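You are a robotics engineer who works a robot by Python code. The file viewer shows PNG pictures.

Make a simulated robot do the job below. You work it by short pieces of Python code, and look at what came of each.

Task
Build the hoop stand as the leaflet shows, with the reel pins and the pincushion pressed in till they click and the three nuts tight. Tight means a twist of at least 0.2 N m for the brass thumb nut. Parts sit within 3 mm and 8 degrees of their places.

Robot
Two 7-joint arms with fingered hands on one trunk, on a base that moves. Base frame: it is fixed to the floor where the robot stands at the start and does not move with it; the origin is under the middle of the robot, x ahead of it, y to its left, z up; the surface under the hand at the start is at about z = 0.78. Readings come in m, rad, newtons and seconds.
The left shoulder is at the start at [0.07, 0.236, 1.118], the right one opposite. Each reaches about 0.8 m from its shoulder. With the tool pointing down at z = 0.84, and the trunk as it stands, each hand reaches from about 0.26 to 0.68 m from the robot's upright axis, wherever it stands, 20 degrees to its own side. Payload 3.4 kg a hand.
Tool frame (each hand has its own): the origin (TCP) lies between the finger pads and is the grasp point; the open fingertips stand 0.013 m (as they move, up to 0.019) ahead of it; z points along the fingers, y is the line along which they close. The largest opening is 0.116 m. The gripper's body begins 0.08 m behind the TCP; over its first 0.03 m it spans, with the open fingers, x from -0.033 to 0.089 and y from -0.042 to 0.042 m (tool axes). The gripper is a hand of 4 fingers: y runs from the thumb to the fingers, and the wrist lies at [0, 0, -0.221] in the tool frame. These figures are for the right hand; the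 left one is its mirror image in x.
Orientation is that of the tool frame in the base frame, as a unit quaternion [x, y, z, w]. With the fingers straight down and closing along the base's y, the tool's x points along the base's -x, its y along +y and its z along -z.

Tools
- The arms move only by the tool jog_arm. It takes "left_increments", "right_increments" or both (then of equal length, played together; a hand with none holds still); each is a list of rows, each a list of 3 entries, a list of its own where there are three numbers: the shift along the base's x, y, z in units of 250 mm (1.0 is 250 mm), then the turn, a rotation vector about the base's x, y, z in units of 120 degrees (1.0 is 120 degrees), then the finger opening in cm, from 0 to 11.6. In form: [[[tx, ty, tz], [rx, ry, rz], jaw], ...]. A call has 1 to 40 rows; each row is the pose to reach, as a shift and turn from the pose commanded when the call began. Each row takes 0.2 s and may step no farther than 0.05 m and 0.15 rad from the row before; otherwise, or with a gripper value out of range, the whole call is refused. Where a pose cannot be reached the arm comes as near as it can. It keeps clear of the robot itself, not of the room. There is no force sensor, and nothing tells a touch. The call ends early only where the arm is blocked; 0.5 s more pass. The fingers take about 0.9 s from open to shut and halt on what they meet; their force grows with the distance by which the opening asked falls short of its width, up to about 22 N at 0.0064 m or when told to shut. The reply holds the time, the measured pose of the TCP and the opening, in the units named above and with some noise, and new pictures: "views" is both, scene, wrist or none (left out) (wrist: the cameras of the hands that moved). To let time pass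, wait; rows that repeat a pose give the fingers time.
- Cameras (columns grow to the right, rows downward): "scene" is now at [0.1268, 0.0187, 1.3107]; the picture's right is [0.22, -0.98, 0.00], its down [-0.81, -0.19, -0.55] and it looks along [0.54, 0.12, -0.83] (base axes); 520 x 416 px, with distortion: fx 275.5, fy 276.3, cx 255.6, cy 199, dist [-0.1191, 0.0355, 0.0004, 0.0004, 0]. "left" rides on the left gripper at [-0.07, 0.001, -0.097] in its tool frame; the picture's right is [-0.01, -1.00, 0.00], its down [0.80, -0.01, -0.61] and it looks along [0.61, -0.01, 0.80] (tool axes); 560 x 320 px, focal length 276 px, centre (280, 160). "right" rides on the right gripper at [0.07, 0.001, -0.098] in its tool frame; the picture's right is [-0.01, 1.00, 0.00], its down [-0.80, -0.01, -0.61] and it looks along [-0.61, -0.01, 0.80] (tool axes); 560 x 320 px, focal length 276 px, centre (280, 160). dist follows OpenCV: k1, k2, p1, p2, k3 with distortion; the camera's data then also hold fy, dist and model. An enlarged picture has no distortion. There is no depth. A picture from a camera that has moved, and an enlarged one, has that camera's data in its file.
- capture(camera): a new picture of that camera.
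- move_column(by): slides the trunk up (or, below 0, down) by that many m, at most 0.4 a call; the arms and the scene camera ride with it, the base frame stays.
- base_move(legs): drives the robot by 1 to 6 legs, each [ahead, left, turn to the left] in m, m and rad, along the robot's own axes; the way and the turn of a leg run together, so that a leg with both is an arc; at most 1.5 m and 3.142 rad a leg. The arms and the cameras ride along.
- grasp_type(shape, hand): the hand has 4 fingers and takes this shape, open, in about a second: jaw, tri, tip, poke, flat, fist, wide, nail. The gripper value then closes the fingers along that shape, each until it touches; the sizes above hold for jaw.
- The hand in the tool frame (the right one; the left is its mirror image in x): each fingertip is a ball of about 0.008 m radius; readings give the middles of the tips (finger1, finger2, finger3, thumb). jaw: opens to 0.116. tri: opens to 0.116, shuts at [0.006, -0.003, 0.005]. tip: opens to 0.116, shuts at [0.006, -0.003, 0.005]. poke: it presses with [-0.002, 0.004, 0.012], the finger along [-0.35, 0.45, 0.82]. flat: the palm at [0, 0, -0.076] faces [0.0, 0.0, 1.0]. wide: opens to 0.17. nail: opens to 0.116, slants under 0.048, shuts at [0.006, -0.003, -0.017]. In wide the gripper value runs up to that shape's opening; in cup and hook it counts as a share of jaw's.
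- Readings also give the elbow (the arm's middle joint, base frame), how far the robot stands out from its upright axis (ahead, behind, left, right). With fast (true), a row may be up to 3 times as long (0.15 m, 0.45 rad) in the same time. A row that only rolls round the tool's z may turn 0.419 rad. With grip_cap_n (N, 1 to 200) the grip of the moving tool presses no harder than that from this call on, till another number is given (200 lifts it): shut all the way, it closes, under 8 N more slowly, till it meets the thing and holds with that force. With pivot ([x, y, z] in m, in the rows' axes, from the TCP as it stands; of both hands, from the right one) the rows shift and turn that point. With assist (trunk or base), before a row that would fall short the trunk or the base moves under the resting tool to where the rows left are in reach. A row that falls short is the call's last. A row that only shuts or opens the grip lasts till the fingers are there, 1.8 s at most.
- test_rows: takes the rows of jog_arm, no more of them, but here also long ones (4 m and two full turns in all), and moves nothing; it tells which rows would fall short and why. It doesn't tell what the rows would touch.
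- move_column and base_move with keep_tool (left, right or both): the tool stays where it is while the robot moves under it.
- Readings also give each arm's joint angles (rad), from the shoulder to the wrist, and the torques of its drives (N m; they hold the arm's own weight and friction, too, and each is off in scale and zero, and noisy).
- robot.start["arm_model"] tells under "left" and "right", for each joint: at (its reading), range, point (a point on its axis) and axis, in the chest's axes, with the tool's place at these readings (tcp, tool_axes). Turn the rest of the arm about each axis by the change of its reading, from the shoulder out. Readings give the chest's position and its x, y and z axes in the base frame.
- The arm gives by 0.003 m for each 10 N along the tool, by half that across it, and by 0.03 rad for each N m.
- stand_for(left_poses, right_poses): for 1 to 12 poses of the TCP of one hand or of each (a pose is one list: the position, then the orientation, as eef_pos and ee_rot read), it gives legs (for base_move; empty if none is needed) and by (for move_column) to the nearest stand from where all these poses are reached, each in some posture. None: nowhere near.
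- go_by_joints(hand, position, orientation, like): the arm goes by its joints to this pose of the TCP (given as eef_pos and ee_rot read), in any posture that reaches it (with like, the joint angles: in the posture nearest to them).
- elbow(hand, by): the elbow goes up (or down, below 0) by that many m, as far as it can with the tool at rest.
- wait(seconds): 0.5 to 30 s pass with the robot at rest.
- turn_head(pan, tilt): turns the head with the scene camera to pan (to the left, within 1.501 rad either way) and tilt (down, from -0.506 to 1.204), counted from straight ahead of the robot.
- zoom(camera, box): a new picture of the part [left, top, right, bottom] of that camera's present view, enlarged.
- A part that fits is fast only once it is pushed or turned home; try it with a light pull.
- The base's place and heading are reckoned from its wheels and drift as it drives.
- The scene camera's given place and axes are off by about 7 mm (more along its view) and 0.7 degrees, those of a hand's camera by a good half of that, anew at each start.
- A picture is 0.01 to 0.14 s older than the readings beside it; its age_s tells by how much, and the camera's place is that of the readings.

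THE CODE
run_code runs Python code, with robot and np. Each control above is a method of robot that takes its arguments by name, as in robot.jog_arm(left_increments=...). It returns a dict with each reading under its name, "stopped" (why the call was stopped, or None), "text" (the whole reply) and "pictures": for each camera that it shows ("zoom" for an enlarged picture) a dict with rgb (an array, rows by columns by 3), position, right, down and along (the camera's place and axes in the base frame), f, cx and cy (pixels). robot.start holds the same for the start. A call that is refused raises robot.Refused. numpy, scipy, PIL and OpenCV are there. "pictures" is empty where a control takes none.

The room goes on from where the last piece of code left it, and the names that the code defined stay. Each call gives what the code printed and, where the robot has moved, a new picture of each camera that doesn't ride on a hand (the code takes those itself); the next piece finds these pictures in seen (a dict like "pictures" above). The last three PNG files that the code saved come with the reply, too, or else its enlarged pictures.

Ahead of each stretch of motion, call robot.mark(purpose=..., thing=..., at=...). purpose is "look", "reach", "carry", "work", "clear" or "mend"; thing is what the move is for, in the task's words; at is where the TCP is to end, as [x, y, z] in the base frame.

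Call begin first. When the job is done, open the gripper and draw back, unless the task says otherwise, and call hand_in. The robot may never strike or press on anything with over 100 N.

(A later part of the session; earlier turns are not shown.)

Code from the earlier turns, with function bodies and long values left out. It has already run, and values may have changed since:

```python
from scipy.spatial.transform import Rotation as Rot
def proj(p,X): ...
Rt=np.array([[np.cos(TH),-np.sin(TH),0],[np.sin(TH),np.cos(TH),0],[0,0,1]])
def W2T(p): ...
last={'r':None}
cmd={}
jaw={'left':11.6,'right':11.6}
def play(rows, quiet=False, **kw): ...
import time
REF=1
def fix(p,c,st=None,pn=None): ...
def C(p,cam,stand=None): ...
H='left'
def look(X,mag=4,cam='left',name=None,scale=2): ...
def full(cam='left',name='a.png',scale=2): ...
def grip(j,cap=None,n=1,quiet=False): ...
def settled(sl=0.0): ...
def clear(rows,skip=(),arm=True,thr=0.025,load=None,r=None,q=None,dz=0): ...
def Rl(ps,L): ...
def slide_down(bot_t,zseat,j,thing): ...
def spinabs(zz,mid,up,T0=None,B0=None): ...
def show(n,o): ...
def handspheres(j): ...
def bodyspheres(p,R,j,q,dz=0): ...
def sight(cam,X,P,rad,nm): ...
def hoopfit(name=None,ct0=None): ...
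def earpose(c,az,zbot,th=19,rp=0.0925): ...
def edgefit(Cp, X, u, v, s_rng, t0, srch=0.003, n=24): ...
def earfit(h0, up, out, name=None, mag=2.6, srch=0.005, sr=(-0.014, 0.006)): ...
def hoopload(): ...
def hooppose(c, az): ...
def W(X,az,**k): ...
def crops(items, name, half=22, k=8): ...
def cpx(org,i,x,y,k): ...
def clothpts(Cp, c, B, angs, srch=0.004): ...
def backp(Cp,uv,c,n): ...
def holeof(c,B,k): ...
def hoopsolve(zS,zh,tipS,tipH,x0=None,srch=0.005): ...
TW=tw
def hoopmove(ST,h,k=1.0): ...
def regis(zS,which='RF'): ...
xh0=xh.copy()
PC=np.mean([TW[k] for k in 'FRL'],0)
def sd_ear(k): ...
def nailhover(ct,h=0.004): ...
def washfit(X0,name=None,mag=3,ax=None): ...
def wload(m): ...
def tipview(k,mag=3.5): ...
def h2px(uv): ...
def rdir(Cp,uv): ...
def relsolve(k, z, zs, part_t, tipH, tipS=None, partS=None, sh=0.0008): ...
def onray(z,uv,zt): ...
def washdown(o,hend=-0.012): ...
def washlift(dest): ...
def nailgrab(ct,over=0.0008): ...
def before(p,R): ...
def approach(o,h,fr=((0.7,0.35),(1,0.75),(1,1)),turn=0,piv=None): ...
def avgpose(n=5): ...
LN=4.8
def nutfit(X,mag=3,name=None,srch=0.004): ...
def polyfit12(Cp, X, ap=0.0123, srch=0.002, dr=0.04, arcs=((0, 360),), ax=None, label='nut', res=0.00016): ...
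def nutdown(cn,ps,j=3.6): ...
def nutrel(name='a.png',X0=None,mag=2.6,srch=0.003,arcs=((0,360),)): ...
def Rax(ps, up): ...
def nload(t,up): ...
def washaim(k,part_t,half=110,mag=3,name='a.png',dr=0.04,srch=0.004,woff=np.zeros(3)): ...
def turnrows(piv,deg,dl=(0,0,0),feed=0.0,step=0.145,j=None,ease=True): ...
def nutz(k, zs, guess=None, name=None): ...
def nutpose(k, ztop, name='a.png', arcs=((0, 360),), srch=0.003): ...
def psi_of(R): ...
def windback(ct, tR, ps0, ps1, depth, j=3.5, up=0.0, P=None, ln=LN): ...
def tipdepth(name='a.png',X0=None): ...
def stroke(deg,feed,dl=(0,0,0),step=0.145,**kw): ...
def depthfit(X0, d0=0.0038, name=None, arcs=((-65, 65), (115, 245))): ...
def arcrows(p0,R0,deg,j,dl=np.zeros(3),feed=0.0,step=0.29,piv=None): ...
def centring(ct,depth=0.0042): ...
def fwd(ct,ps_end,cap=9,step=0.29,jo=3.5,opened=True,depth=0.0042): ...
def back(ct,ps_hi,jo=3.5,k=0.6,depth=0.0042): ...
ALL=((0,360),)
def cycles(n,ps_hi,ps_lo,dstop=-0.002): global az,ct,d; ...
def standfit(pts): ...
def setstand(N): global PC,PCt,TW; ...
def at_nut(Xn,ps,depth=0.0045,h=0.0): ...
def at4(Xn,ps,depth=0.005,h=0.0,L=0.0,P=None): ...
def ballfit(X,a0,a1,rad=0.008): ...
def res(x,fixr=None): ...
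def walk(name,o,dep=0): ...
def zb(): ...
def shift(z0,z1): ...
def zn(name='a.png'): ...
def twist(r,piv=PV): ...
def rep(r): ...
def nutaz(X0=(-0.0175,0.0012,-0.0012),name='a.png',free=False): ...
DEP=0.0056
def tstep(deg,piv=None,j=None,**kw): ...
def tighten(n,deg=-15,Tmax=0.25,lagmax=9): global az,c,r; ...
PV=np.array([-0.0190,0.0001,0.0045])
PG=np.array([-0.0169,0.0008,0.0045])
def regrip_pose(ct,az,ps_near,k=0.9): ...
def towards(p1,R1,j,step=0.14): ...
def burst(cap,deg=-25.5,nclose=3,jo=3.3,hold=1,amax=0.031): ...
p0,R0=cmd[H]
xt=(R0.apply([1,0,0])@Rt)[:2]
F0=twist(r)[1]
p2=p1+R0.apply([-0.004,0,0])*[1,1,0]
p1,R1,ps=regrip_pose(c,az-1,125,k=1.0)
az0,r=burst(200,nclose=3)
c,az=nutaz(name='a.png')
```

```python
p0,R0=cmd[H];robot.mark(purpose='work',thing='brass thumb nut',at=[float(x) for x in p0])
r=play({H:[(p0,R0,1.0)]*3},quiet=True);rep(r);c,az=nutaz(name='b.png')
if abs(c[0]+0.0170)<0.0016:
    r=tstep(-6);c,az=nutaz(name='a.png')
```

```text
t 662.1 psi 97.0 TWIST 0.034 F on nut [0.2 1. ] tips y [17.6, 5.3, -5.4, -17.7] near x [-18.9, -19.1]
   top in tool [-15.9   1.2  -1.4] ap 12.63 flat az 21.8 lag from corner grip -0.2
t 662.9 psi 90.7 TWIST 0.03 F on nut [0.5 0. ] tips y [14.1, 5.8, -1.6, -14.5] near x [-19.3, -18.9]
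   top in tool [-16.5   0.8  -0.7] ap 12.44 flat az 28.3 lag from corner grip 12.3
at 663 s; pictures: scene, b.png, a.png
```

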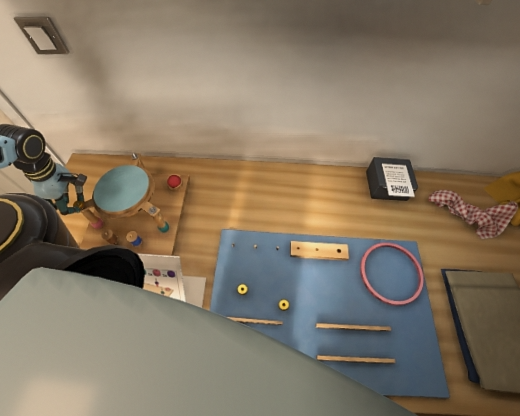

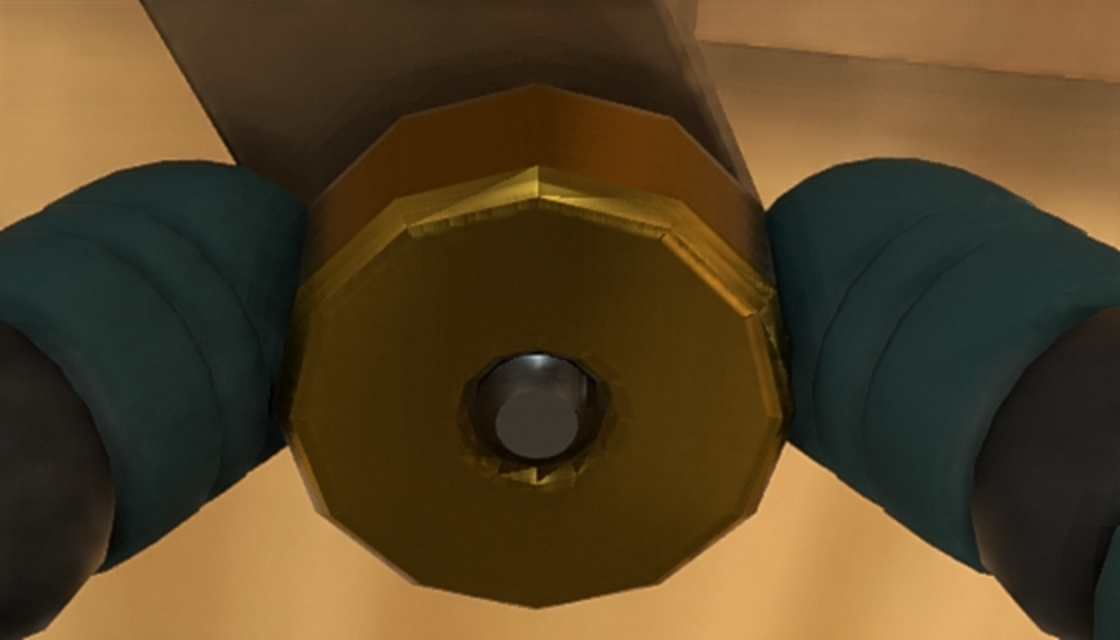

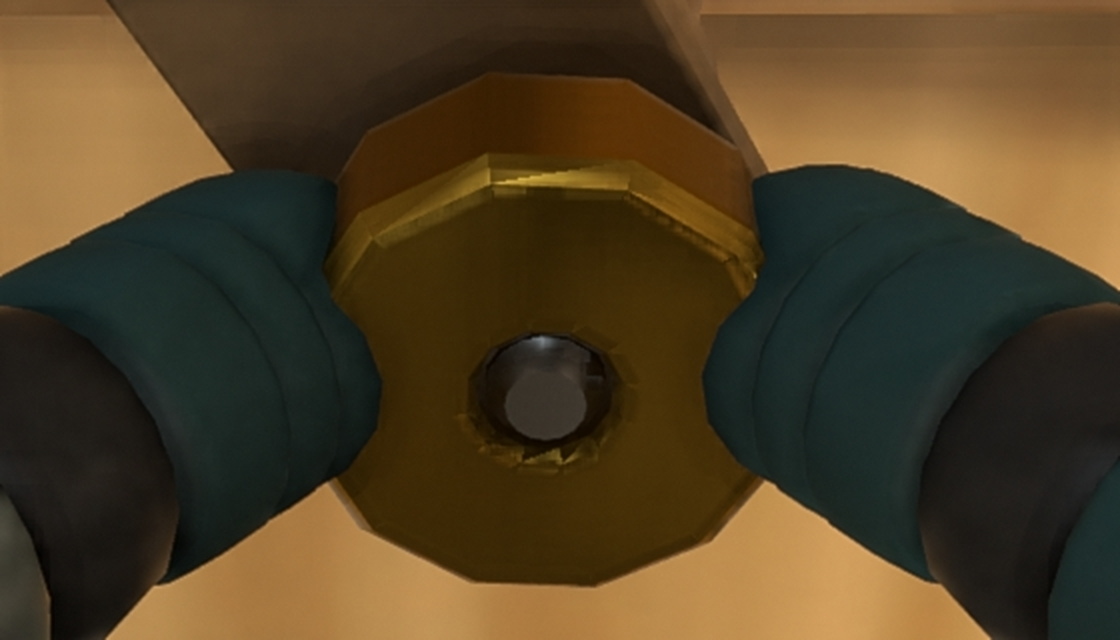

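```python
r=grip(3.3,quiet=True);rep(r);c,az=nutaz(name='a.png');d,ct,az=depthfit(c,-0.0003,name='b.png',arcs=ALL)
```

```text
t 664.0 psi 90.8 TWIST 0.011 F on nut [-0.   0.4] tips y [24.8, 22.9, -23.4, -24.1] near x [-18.8, -18.4]
   top in tool [-16.1   0.9  -1.2] ap 12.59 flat az 29.7 lag from corner grip 13.6
tip depth -0.12 (score 1.26 ) top in tool [-16.2   0.9  -1.4] ap 12.6 flat az 29.4 hand 90.7 lag -1.3
at 664 s; pictures: scene, a.png, b.png
```

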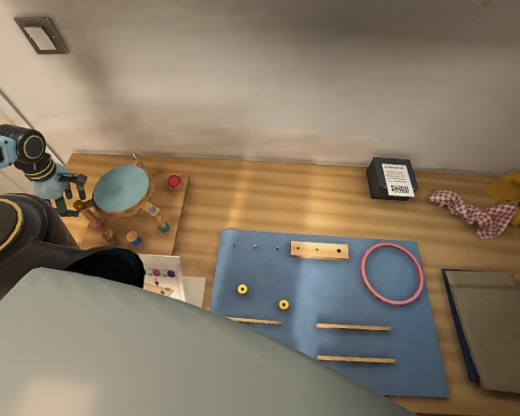

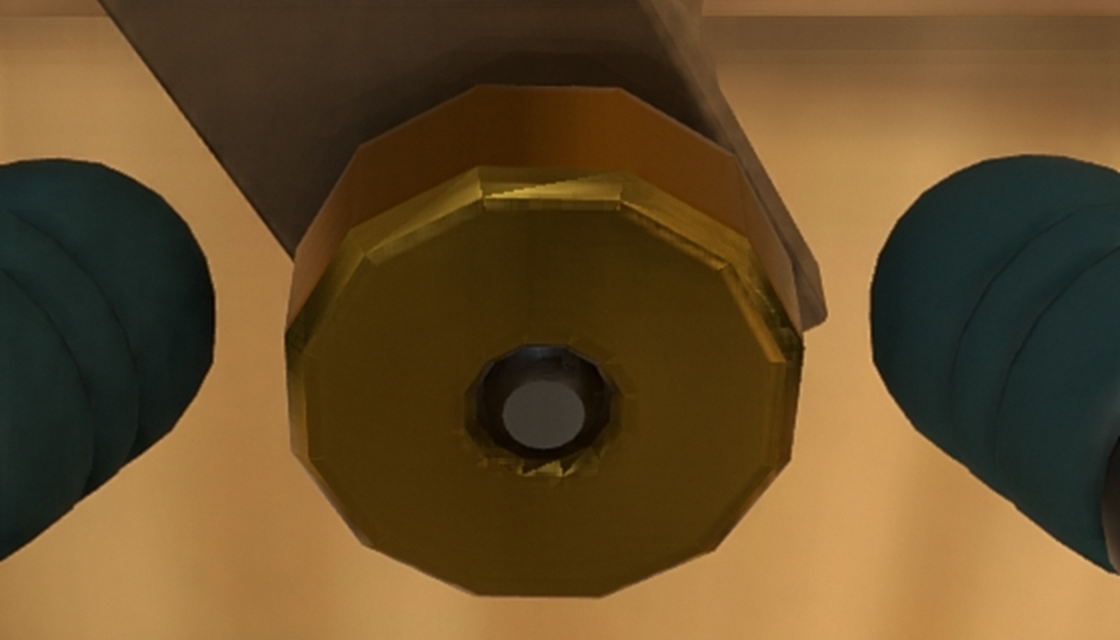

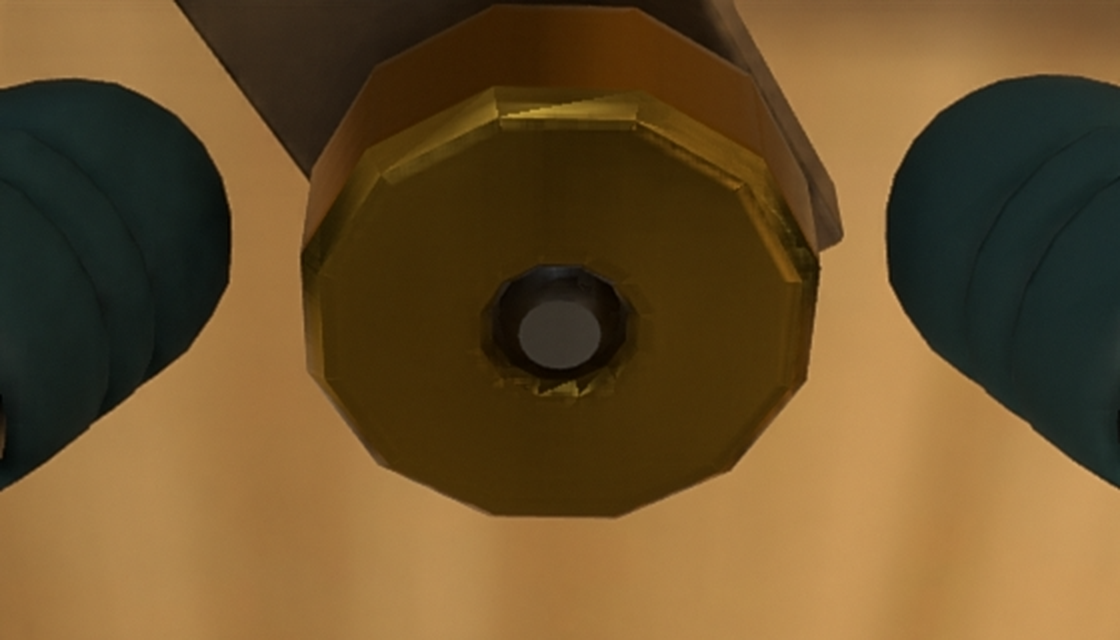

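```python
r=back(ct,179.4,jo=3.3,k=0.8,depth=DEP);time.sleep(0.5);c,az=nutaz(name='a.png')
p0,R0=cmd[H];e=(c-PG)*[1,1,0];p1=p0+(R0.apply(e)*[1,1,0]*0.6 if np.linalg.norm(e)>0.0008 else 0)
robot.mark(purpose='work',thing='brass thumb nut',at=[float(x) for x in p1])
r=play({H:[(p1,R0,3.3)]*(1 if np.linalg.norm(e)>0.0008 else 0)+[(p1,R0,0)]*3},grip_cap_n=200,quiet=True);rep(r);c,az=nutaz(name='b.png')
r=play({H:[(p1,R0,0)]*2},quiet=True);rep(r);c,az=nutaz(name='b.png')
```

```text
top in tool [-17.    2.4  -0.5] ap 12.37 flat az 28.3 lag from corner grip 13.9
t 667.8 psi 179.2 TWIST 0.045 F on nut [ 0.8 -1.3] tips y [14.4, 4.3, -4.1, -15.0] near x [-18.7, -18.9]
   top in tool [-17.4   1.1  -0.3] ap 12.32 flat az 3.8 lag from corner grip -10.6
t 668.5 psi 179.2 TWIST 0.113 F on nut [ 0.4 -0.1] tips y [14.2, 3.6, -3.4, -13.5] near x [-19.3, -18.0]
   top in tool [-17.4   1.3  -0.4] ap 12.35 flat az 7.8 lag from corner grip -6.6
at 669 s; pictures: scene, a.png, b.png
```

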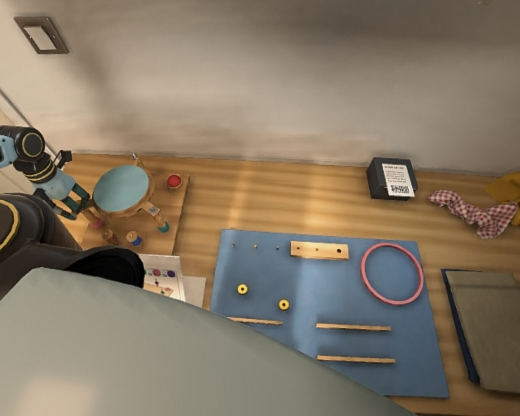

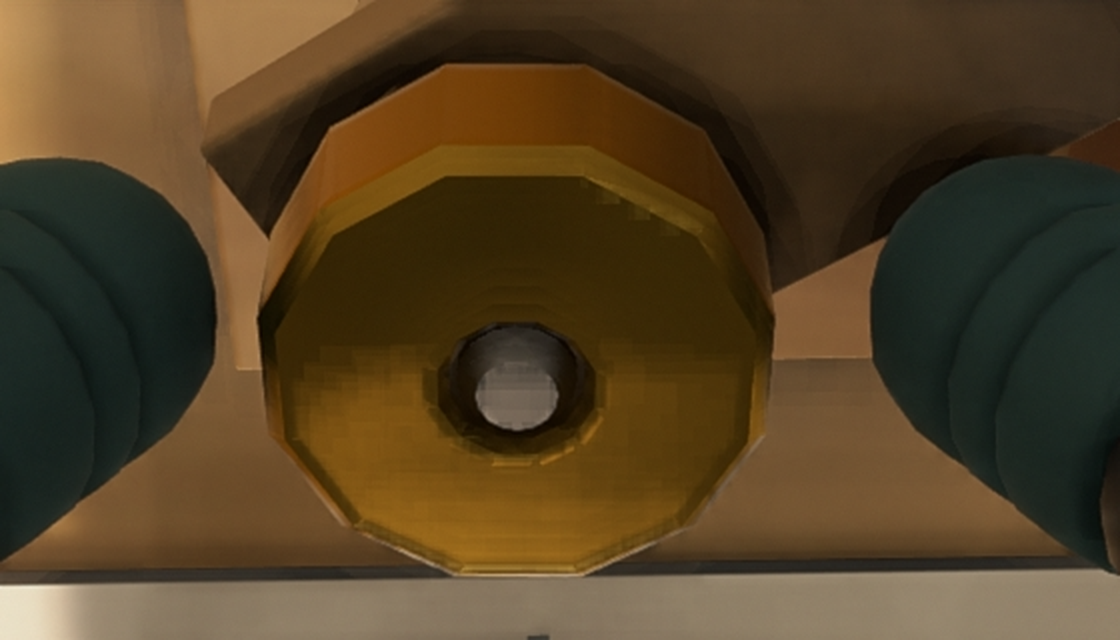

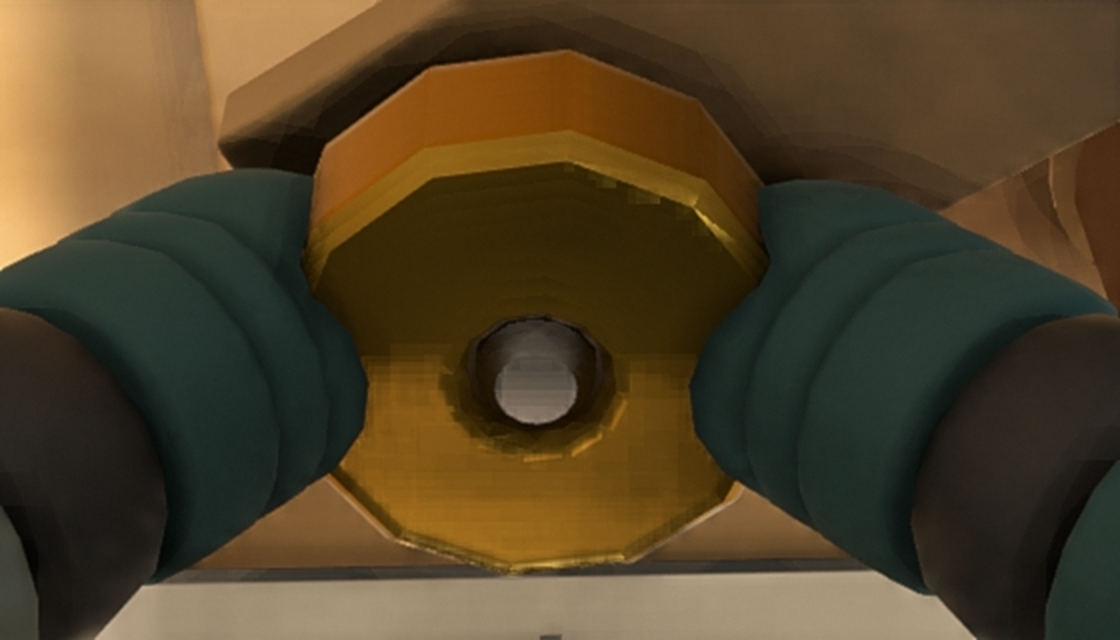

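```python
def qtwist(deg,per=20.5,tail=None):
    p0,R0=cmd[H];X=p0+R0.apply(PV);n=int(np.ceil(abs(deg)/per));rows=[]
    for i in range(1,n+1):
        R=Rot.from_rotvec([0,0,np.radians(deg)*i/n])*R0;rows.append((X-R.apply(PV),R,jaw[H]))
    robot.mark(purpose='work',thing='brass thumb nut',at=[float(x) for x in rows[-1][0]])
    r=play({H:rows},fast=True,quiet=True);rep(r);return r
r=qtwist(-40);c,az=nutaz(name='b.png');lag=(az-psi_of(cmd[H][1]))%30-15
if abs(c[0]+0.0173)>0.002 or lag>9 or lag<-8:
    r=grip(3.3,quiet=True);rep(r);c,az=nutaz(name='a.png')
```

```text
t 669.5 psi 139.3 TWIST -0.046 F on nut [ 3.9 -5.6] tips y [2.8, 2.7, -3.9, -4.4] near x [-18.8, -17.8]
   top in tool [-16.9   0.5  -1.2] ap 12.57 flat az 1.4 lag from corner grip -3.0
at 670 s; pictures: scene, b.png
```

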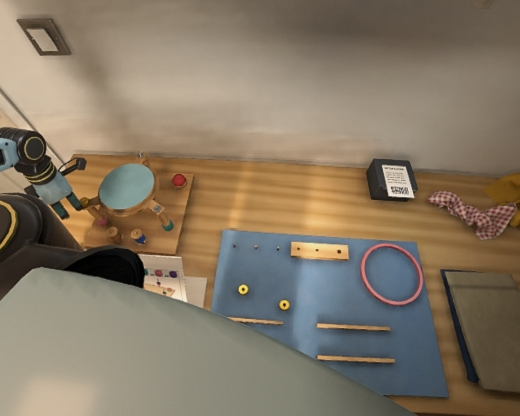

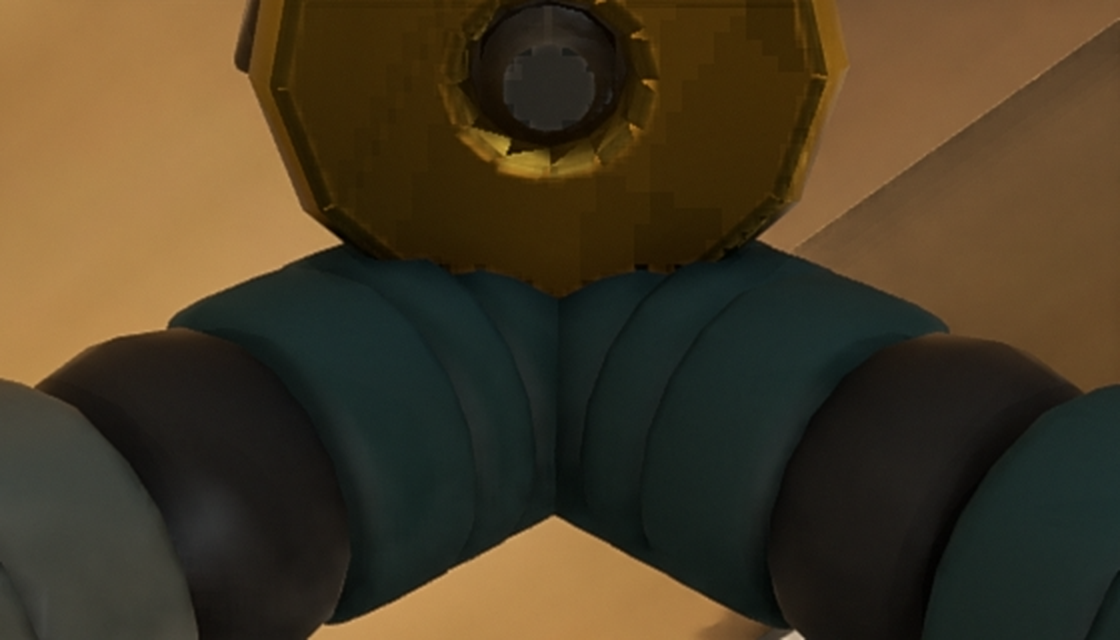

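```python
robot.mark(purpose='mend',thing='brass thumb nut',at=[float(x) for x in cmd[H][0]])
z=look(settled()[0]+cmd[H][1].apply([-0.032,0.0,-0.001]),3,'left','c.png')
r=grip(3.3,quiet=True);rep(r);r_free=r
p=full('left',None);tp,tR=avgpose();up=tR.inv().apply([0,0,1.])
zS=look(PC-[0,0,0.02],3,'scene','b.png',2);Cs=fix(C(zS,'scene',REF),np.zeros(6),None,xh0[12:18])
print({k:np.round(np.array(proj(Cs,v))*2,1) for k,v in TW.items()})
z=look(tp+tR.apply([-0.029,0.0,-0.001]),3,'left','a.png')
```

```text
t 670.5 psi 139.5 TWIST 0.019 F on nut [ 0. -0.] tips y [24.8, 24.0, -24.0, -25.1] near x [-18.5, -18.1]
{'F': array([604.3, 209.1]), 'R': array([709.3, 510.6]), 'L': array([270.7, 490.2])}
at 670 s; pictures: scene, c.png, b.png, a.png
```

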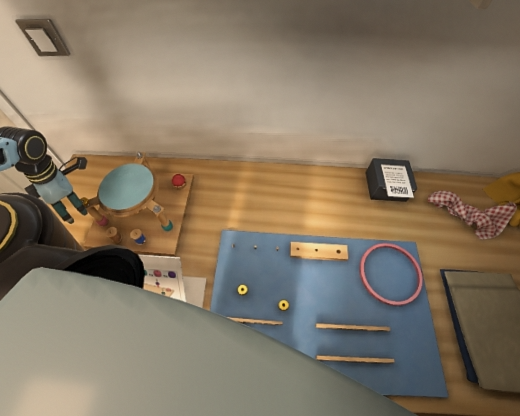

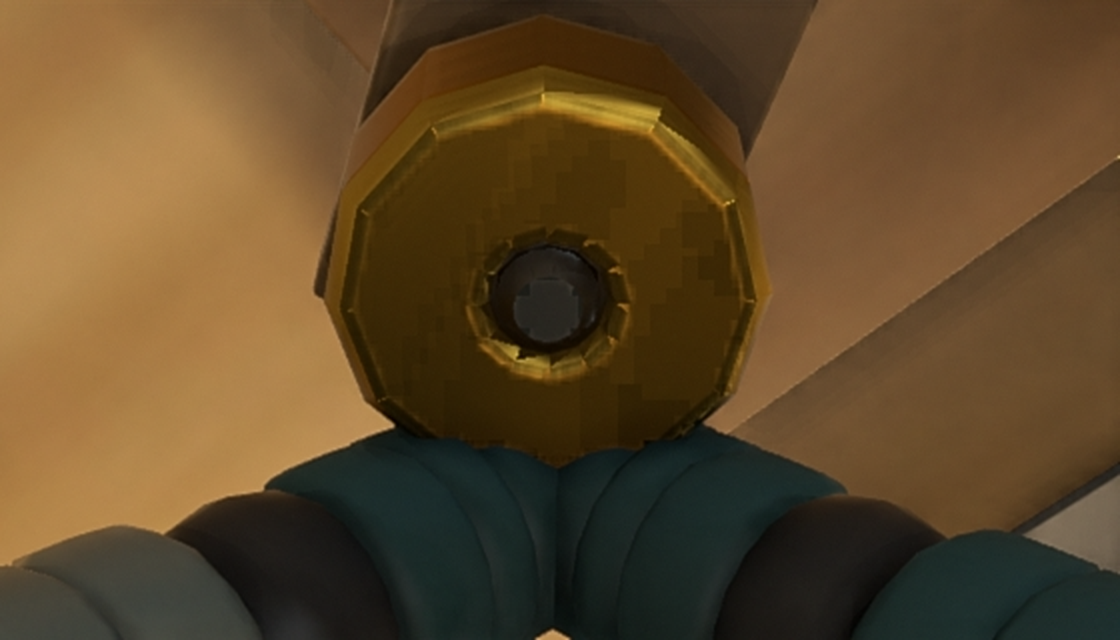

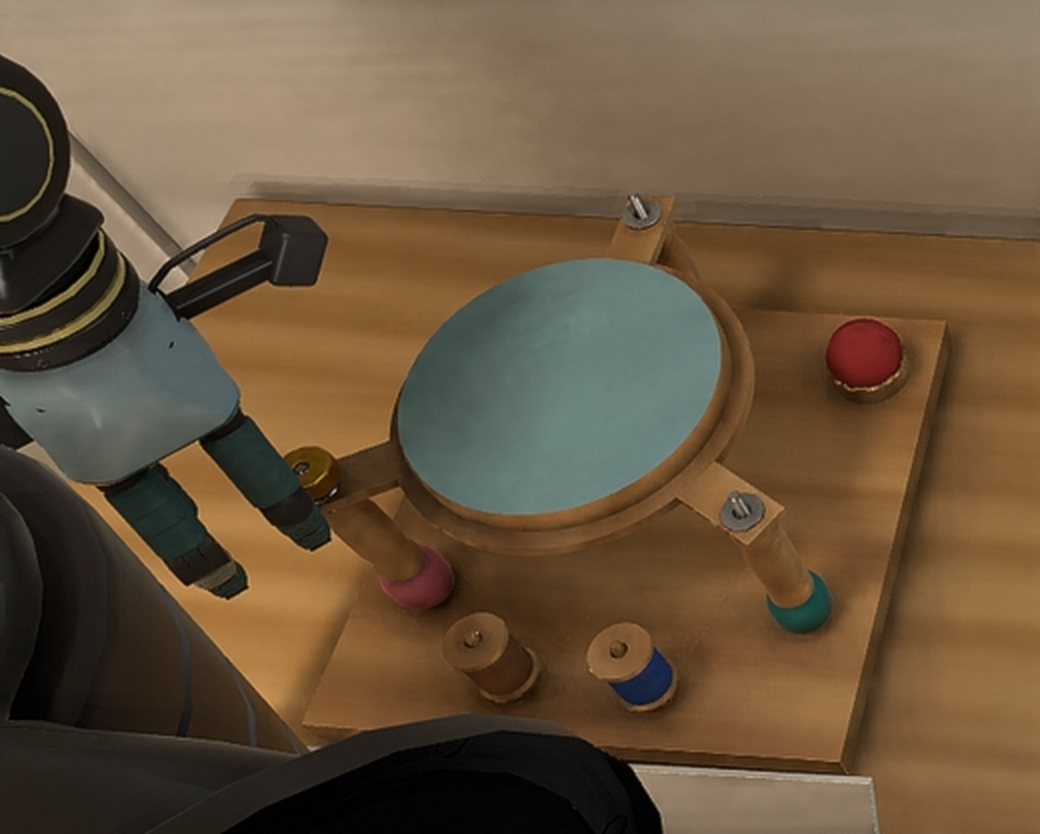

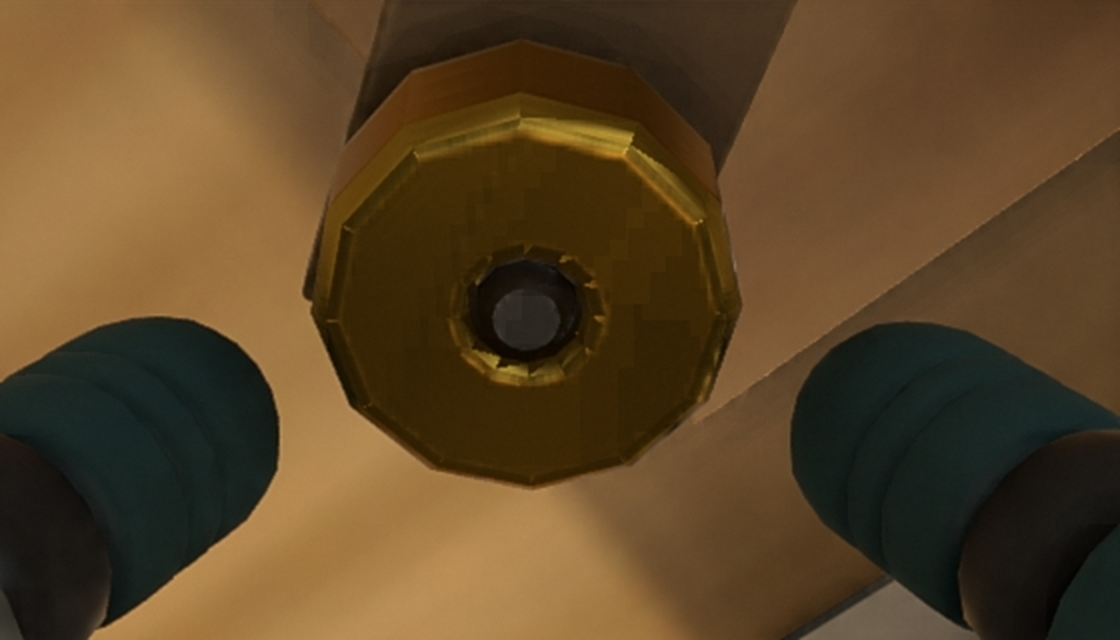

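```python
N=standfit({'F':(631,196),'R':(733,494),'L':(300,467)});setstand(N)
d,ct,az=depthfit([-0.029,0.0018,-0.0012],-0.0003,name='a.png',arcs=ALL);d,ct,az=depthfit(ct,-0.0003,name='a.png',arcs=ALL)
print(W2T(tp+tR.apply(ct)))
```

```text
{'F': [0.8019, 0.2628], 'R': [0.6299, 0.1644], 'L': [0.6306, 0.3634]} turn 5.77 shift [ -5.6 -30.2   0. ] res [np.float64(0.89), np.float64(0.37), np.float64(0.56)]
tip depth -0.19 (score 1.13 ) top in tool [-29.5   2.1  -2.1] ap 12.78 flat az 6.1 hand 139.5 lag -13.4
tip depth -0.14 (score 1.12 ) top in tool [-29.7   2.   -2.6] ap 12.67 flat az 6.1 hand 139.5 lag -13.4
[0.6301 0.3634 0.9188]
at 670 s; pictures: a.png
```

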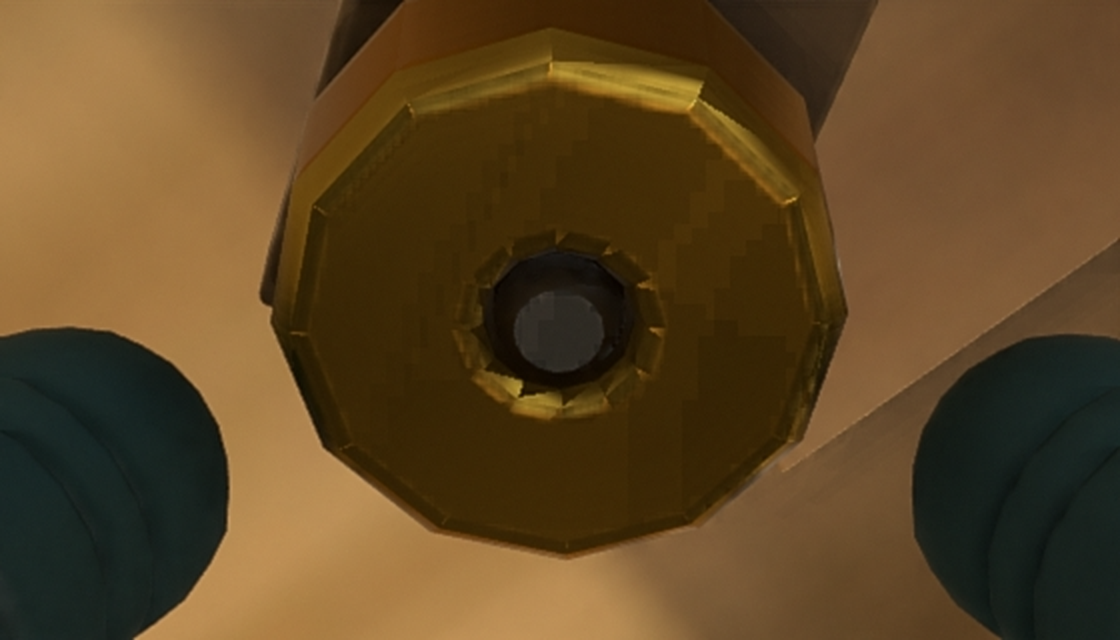

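```python
PG=np.array([-0.0165,0.0008,0.0045])
p0,R0=cmd[H];dl=centring(ct,0.0053);R1=Rl(141.1,LN);X0=p0+R0.apply(PV);rows=[]
for k in (0.2,0.6,0.9,1.0):
    R=Rot.from_rotvec((R1*R0.inv()).as_rotvec()*k)*R0;ey=R0.apply([0,1,0]);d_=dl*k+ey*(dl@ey)*(min(1,2*k)-k);rows.append((X0+d_-R.apply(PV),R,3.4))
clear(rows,skip=('rodL','wL'),thr=0.01)
robot.mark(purpose='reach',thing='brass thumb nut',at=[float(x) for x in rows[-1][0]])
r=play({H:rows},quiet=True);time.sleep(0.4);c,az=nutaz(name='b.png',free=True)
if abs(c[0]+0.0167)<0.0012:
    robot.mark(purpose='work',thing='brass thumb nut',at=[float(x) for x in cmd[H][0]])
    r=play({H:[(cmd[H][0],cmd[H][1],0)]*6},grip_cap_n=7,quiet=True);rep(r);c,az=nutaz(name='a.png')
```

```text
4 rows; nutL 3mm(f-11,2), earL 6mm(f-11,0)
   ik err 0.0 joint margin 0.53 end q [ 1.44  2.   -2.    1.68  1.52 -1.09  1.02] elbow [0.3722 0.3591 1.3014]
   top in tool [-16.7   0.9  -0.9] ap 12.49 flat az 5.8 lag from corner grip -0.3
t 673.3 psi 141.1 TWIST -0.024 F on nut [0.5 0.5] tips y [18.6, 6.5, -4.7, -17.4] near x [-18.7, -18.3]
   top in tool [-16.4   1.5  -0.6] ap 12.43 flat az 5.6 lag from corner grip -0.5
at 673 s; pictures: scene, b.png, a.png
```

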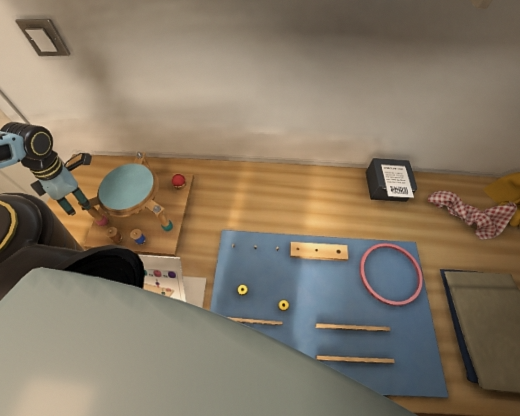

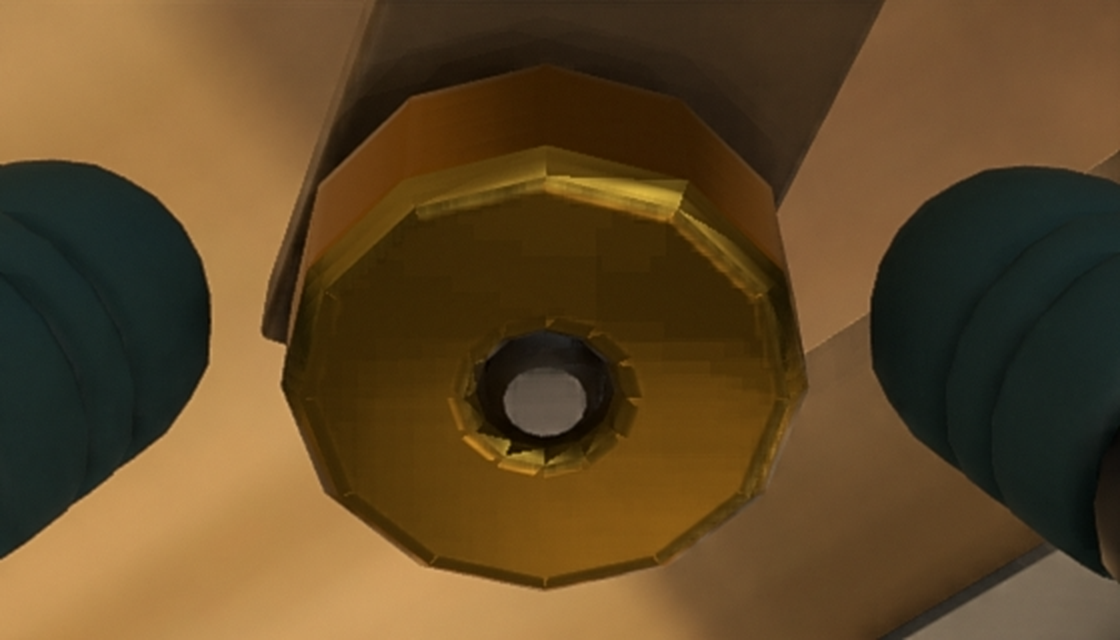

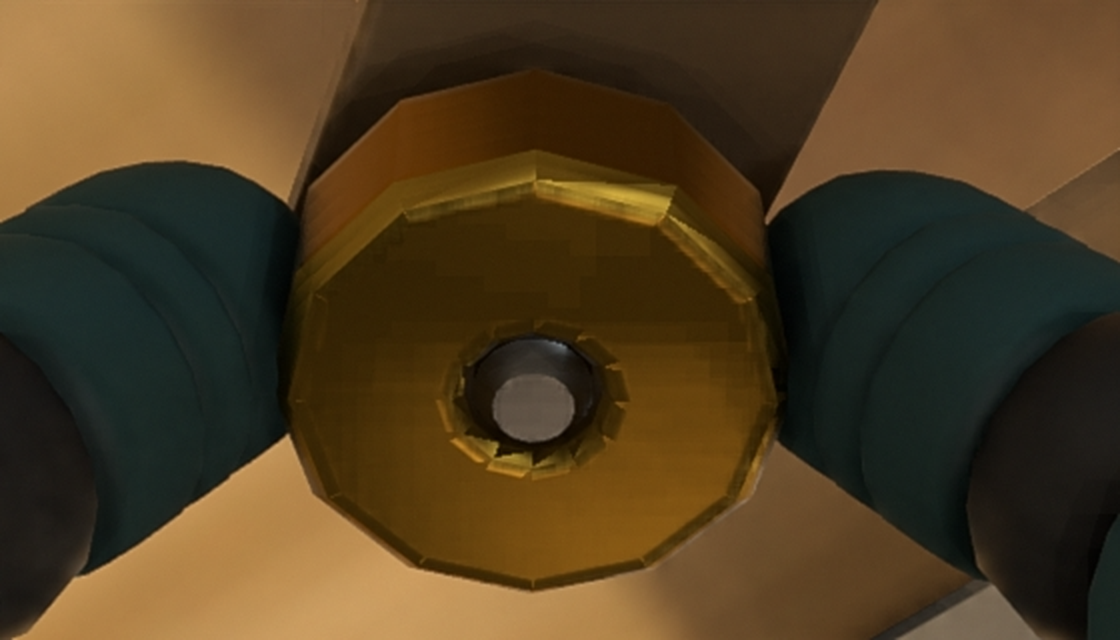

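```python
r=qtwist(-14);c,az=nutaz(name='a.png');print(r['left_fingertips'],r['left_gripper_width'])
```

```text
t 674.0 psi 127.3 TWIST -0.155 F on nut [1.  1.6] tips y [18.6, 6.5, -4.9, -17.4] near x [-18.7, -18.6]
   top in tool [-16.9   1.3  -0.6] ap 12.41 flat az 6.0 lag from corner grip 13.9
[[-0.0187, 0.0186, 0.0057], [0.018, 0.0065, 0.0042], [0.0186, -0.0049, 0.0042], [-0.0186, -0.0174, 0.0056]] 0.0119
at 674 s; pictures: scene, a.png
```

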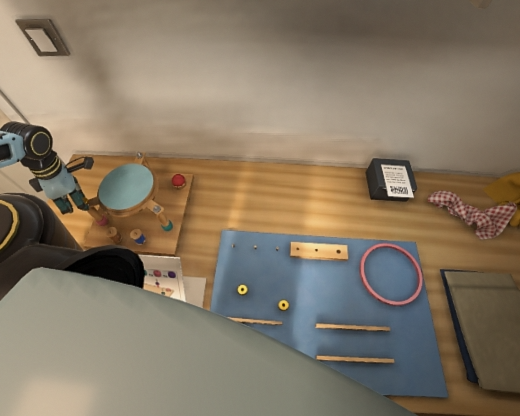

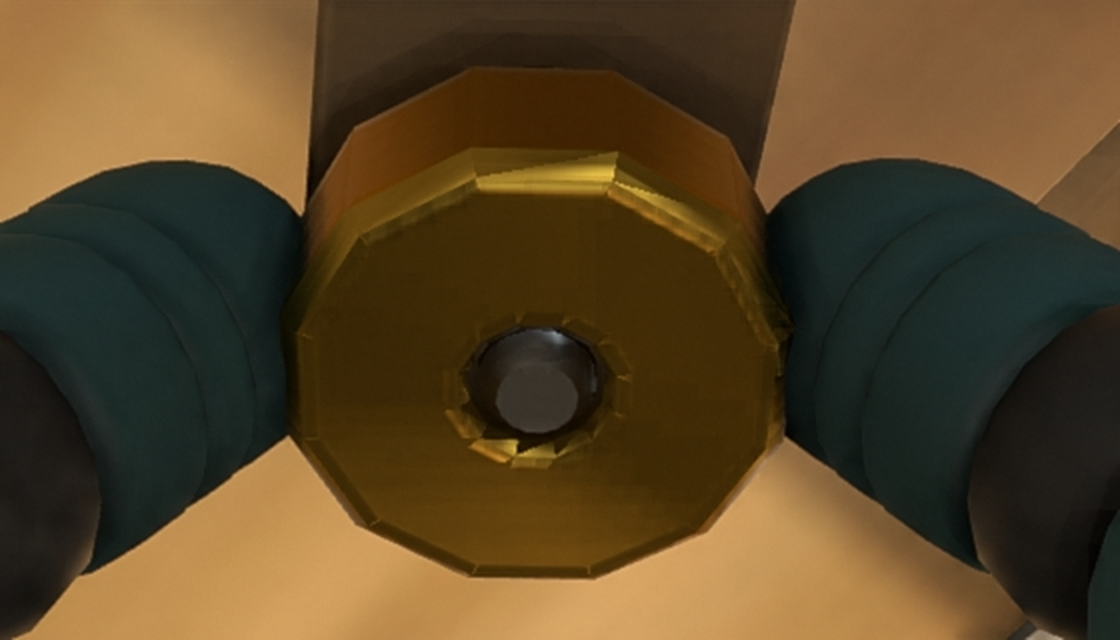

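```python
def qtwist(deg,per=20.5,**kw):
    p0,R0=cmd[H];X=p0+R0.apply(PV);n=int(np.ceil(abs(deg)/per));rows=[]
    for i in range(1,n+1):
        R=Rot.from_rotvec([0,0,np.radians(deg)*i/n])*R0;rows.append((X-R.apply(PV),R,jaw[H]))
    robot.mark(purpose='work',thing='brass thumb nut',at=[float(x) for x in rows[-1][0]])
    r=play({H:rows},fast=True,quiet=True,**kw);rep(r);return r
print(r['left_joint torques'])
r=qtwist(-12,grip_cap_n=14);c,az=nutaz(name='a.png');print(r['left_fingertips'],r['left_joint torques'])
```

```text
[0.14, 1.68, 5.71, -0.62, -0.41, 0.18, -0.12]
t 674.7 psi 115.0 TWIST -0.094 F on nut [0.7 3.7] tips y [17.0, 6.5, -4.9, -17.4] near x [-18.7, -18.6]
   top in tool [-13.5   0.6  -0.5] ap 12.45 flat az 5.8 lag from corner grip -4.3
[[-0.0187, 0.017, 0.004], [0.018, 0.0065, 0.0042], [0.0186, -0.0049, 0.0042], [-0.0186, -0.0174, 0.0056]] [-0.49, 2.96, 5.75, -1.65, -0.76, 0.04, -0.05]
at 675 s; pictures: scene, a.png
```

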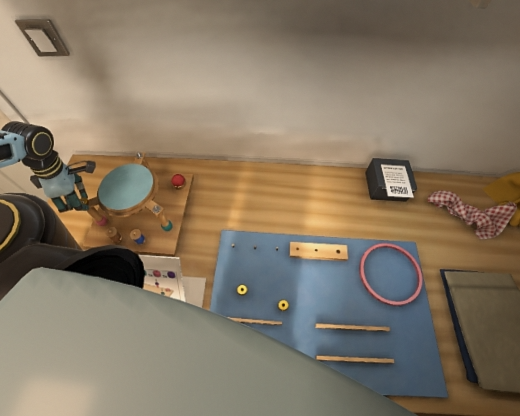

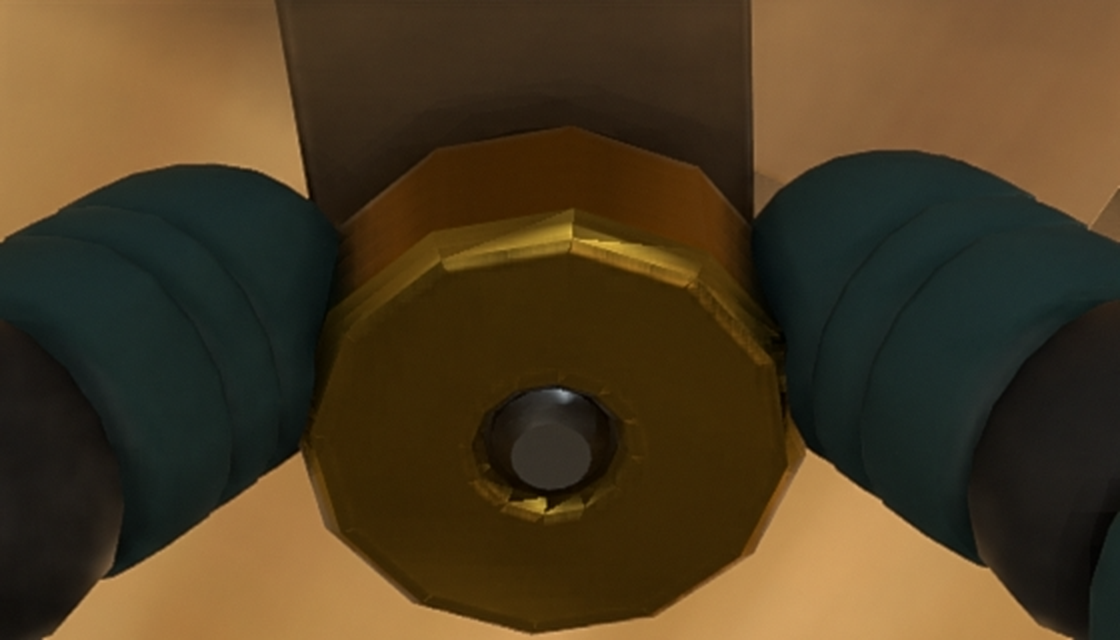

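```python
for i in range(3):
    r=robot.wait(seconds=0.5);last['r']=r;rep(r);print(r['left_joint torques'][4:],np.array(r['left_fingertips'])[[0,3]].tolist())
c,az=nutaz(c,name='a.png')
```

```text
t 675.2 psi 115.0 TWIST -0.094 F on nut [0.5 4.1] tips y [17.0, 6.5, -4.9, -17.4] near x [-18.7, -18.6]
[-0.84, -0.03, -0.05] [[-0.0187, 0.017, 0.004], [-0.0186, -0.0174, 0.0056]]
t 675.7 psi 115.0 TWIST -0.081 F on nut [0.3 4.2] tips y [17.0, 6.5, -4.9, -17.4] near x [-18.7, -18.6]
[-0.84, -0.08, -0.04] [[-0.0187, 0.017, 0.004], [-0.0186, -0.0174, 0.0056]]
t 676.2 psi 115.0 TWIST -0.07 F on nut [0.2 4.2] tips y [17.0, 6.5, -4.9, -17.4] near x [-18.7, -18.6]
[-0.84, -0.09, -0.03] [[-0.0187, 0.017, 0.004], [-0.0186, -0.0174, 0.0056]]
   top in tool [-13.6   0.5  -0.7] ap 12.42 flat az 5.7 lag from corner grip -4.4
at 676 s; pictures: scene, a.png
```

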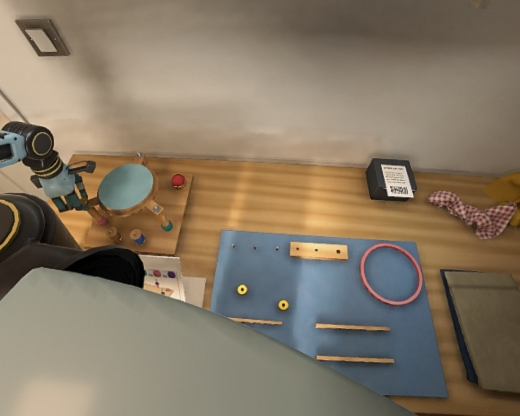

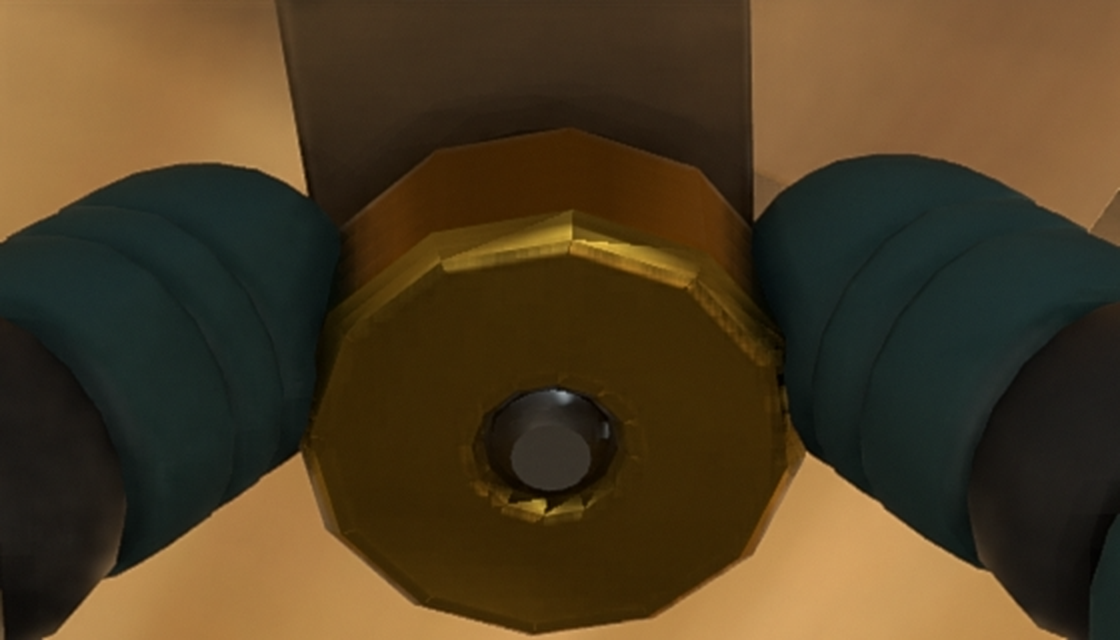

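```python
robot.mark(purpose='work',thing='brass thumb nut',at=[float(x) for x in cmd[H][0]])
r=grip(3.2,quiet=True);rep(r);c,az=nutaz(name=None)
p0,R0=cmd[H];e=(c-[-0.0172,0.0007,0])*[1,1,0];p1=p0+R0.apply(e)*[1,1,0]
r=play({H:[(p1,R0,3.2)]*(1 if np.linalg.norm(e)>0.0006 else 0)+[(p1,R0,0)]*6},grip_cap_n=200,quiet=True);rep(r);c,az=nutaz(name='b.png');ft=np.array(r['left_fingertips'])
if ft[0,1]-ft[3,1]>0.033 and abs(c[0]+0.0172)<0.0015:
    r=tstep(-6);print(r['left_joint torques'][4:]);c,az=nutaz(name='a.png')
```

```text
t 677.5 psi 115.2 TWIST 0.011 F on nut [-0.1  0.1] tips y [25.4, 22.6, -22.6, -24.0] near x [-19.3, -19.1]
   top in tool [-15.4   0.1  -1. ] ap 12.53 flat az 5.7 lag from corner grip -4.4
t 679.8 psi 115.3 TWIST -0.02 F on nut [ 0.6 -1.3] tips y [18.1, 4.5, -4.7, -17.7] near x [-18.5, -18.2]
   top in tool [-18.9   0.9  -1.3] ap 12.55 flat az 5.7 lag from corner grip -4.4
at 680 s; pictures: scene, b.png
```

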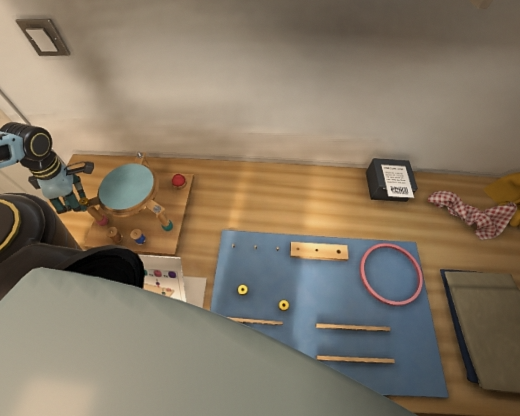

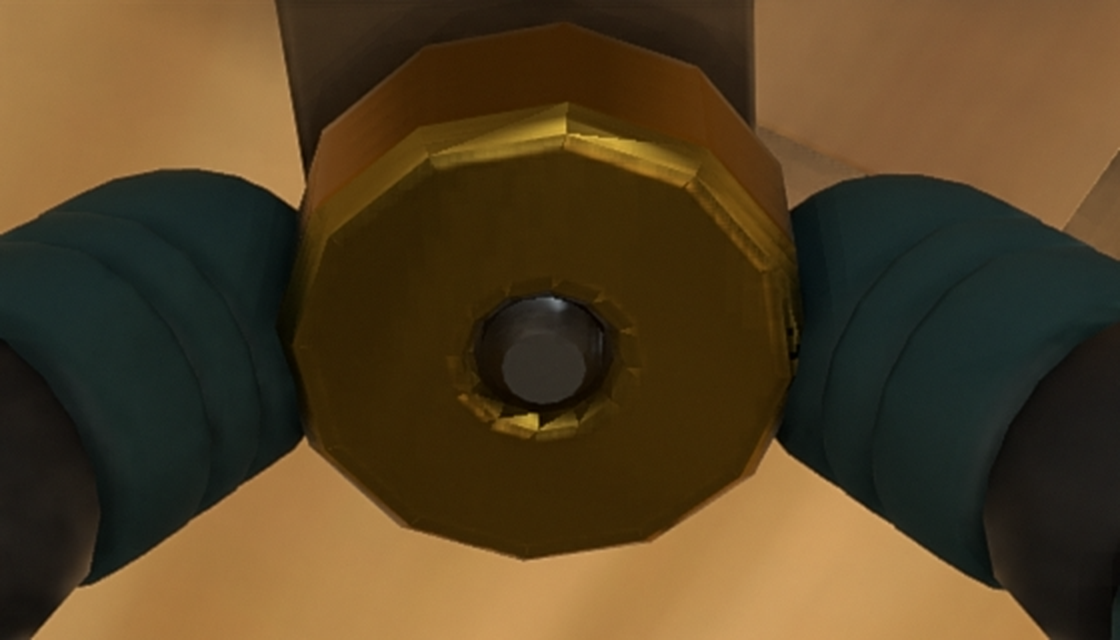

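```python
r=tstep(-6);print(r['left_joint torques'][4:],r['left_fingertips']);c,az=nutaz(c,name='a.png')
```

```text
t 680.6 psi 109.3 TWIST -0.099 F on nut [ 0.5 -3.2] tips y [18.1, 4.5, -4.7, -17.6] near x [-18.5, -17.9]
[0.55, 0.23, -0.11] [[-0.0185, 0.0181, 0.0046], [0.0196, 0.0045, 0.0038], [0.0189, -0.0047, 0.003], [-0.0179, -0.0176, 0.003]]
   top in tool [-19.7   1.1  -1.4] ap 12.58 flat az 5.5 lag from corner grip 1.4
at 681 s; pictures: scene, a.png
```

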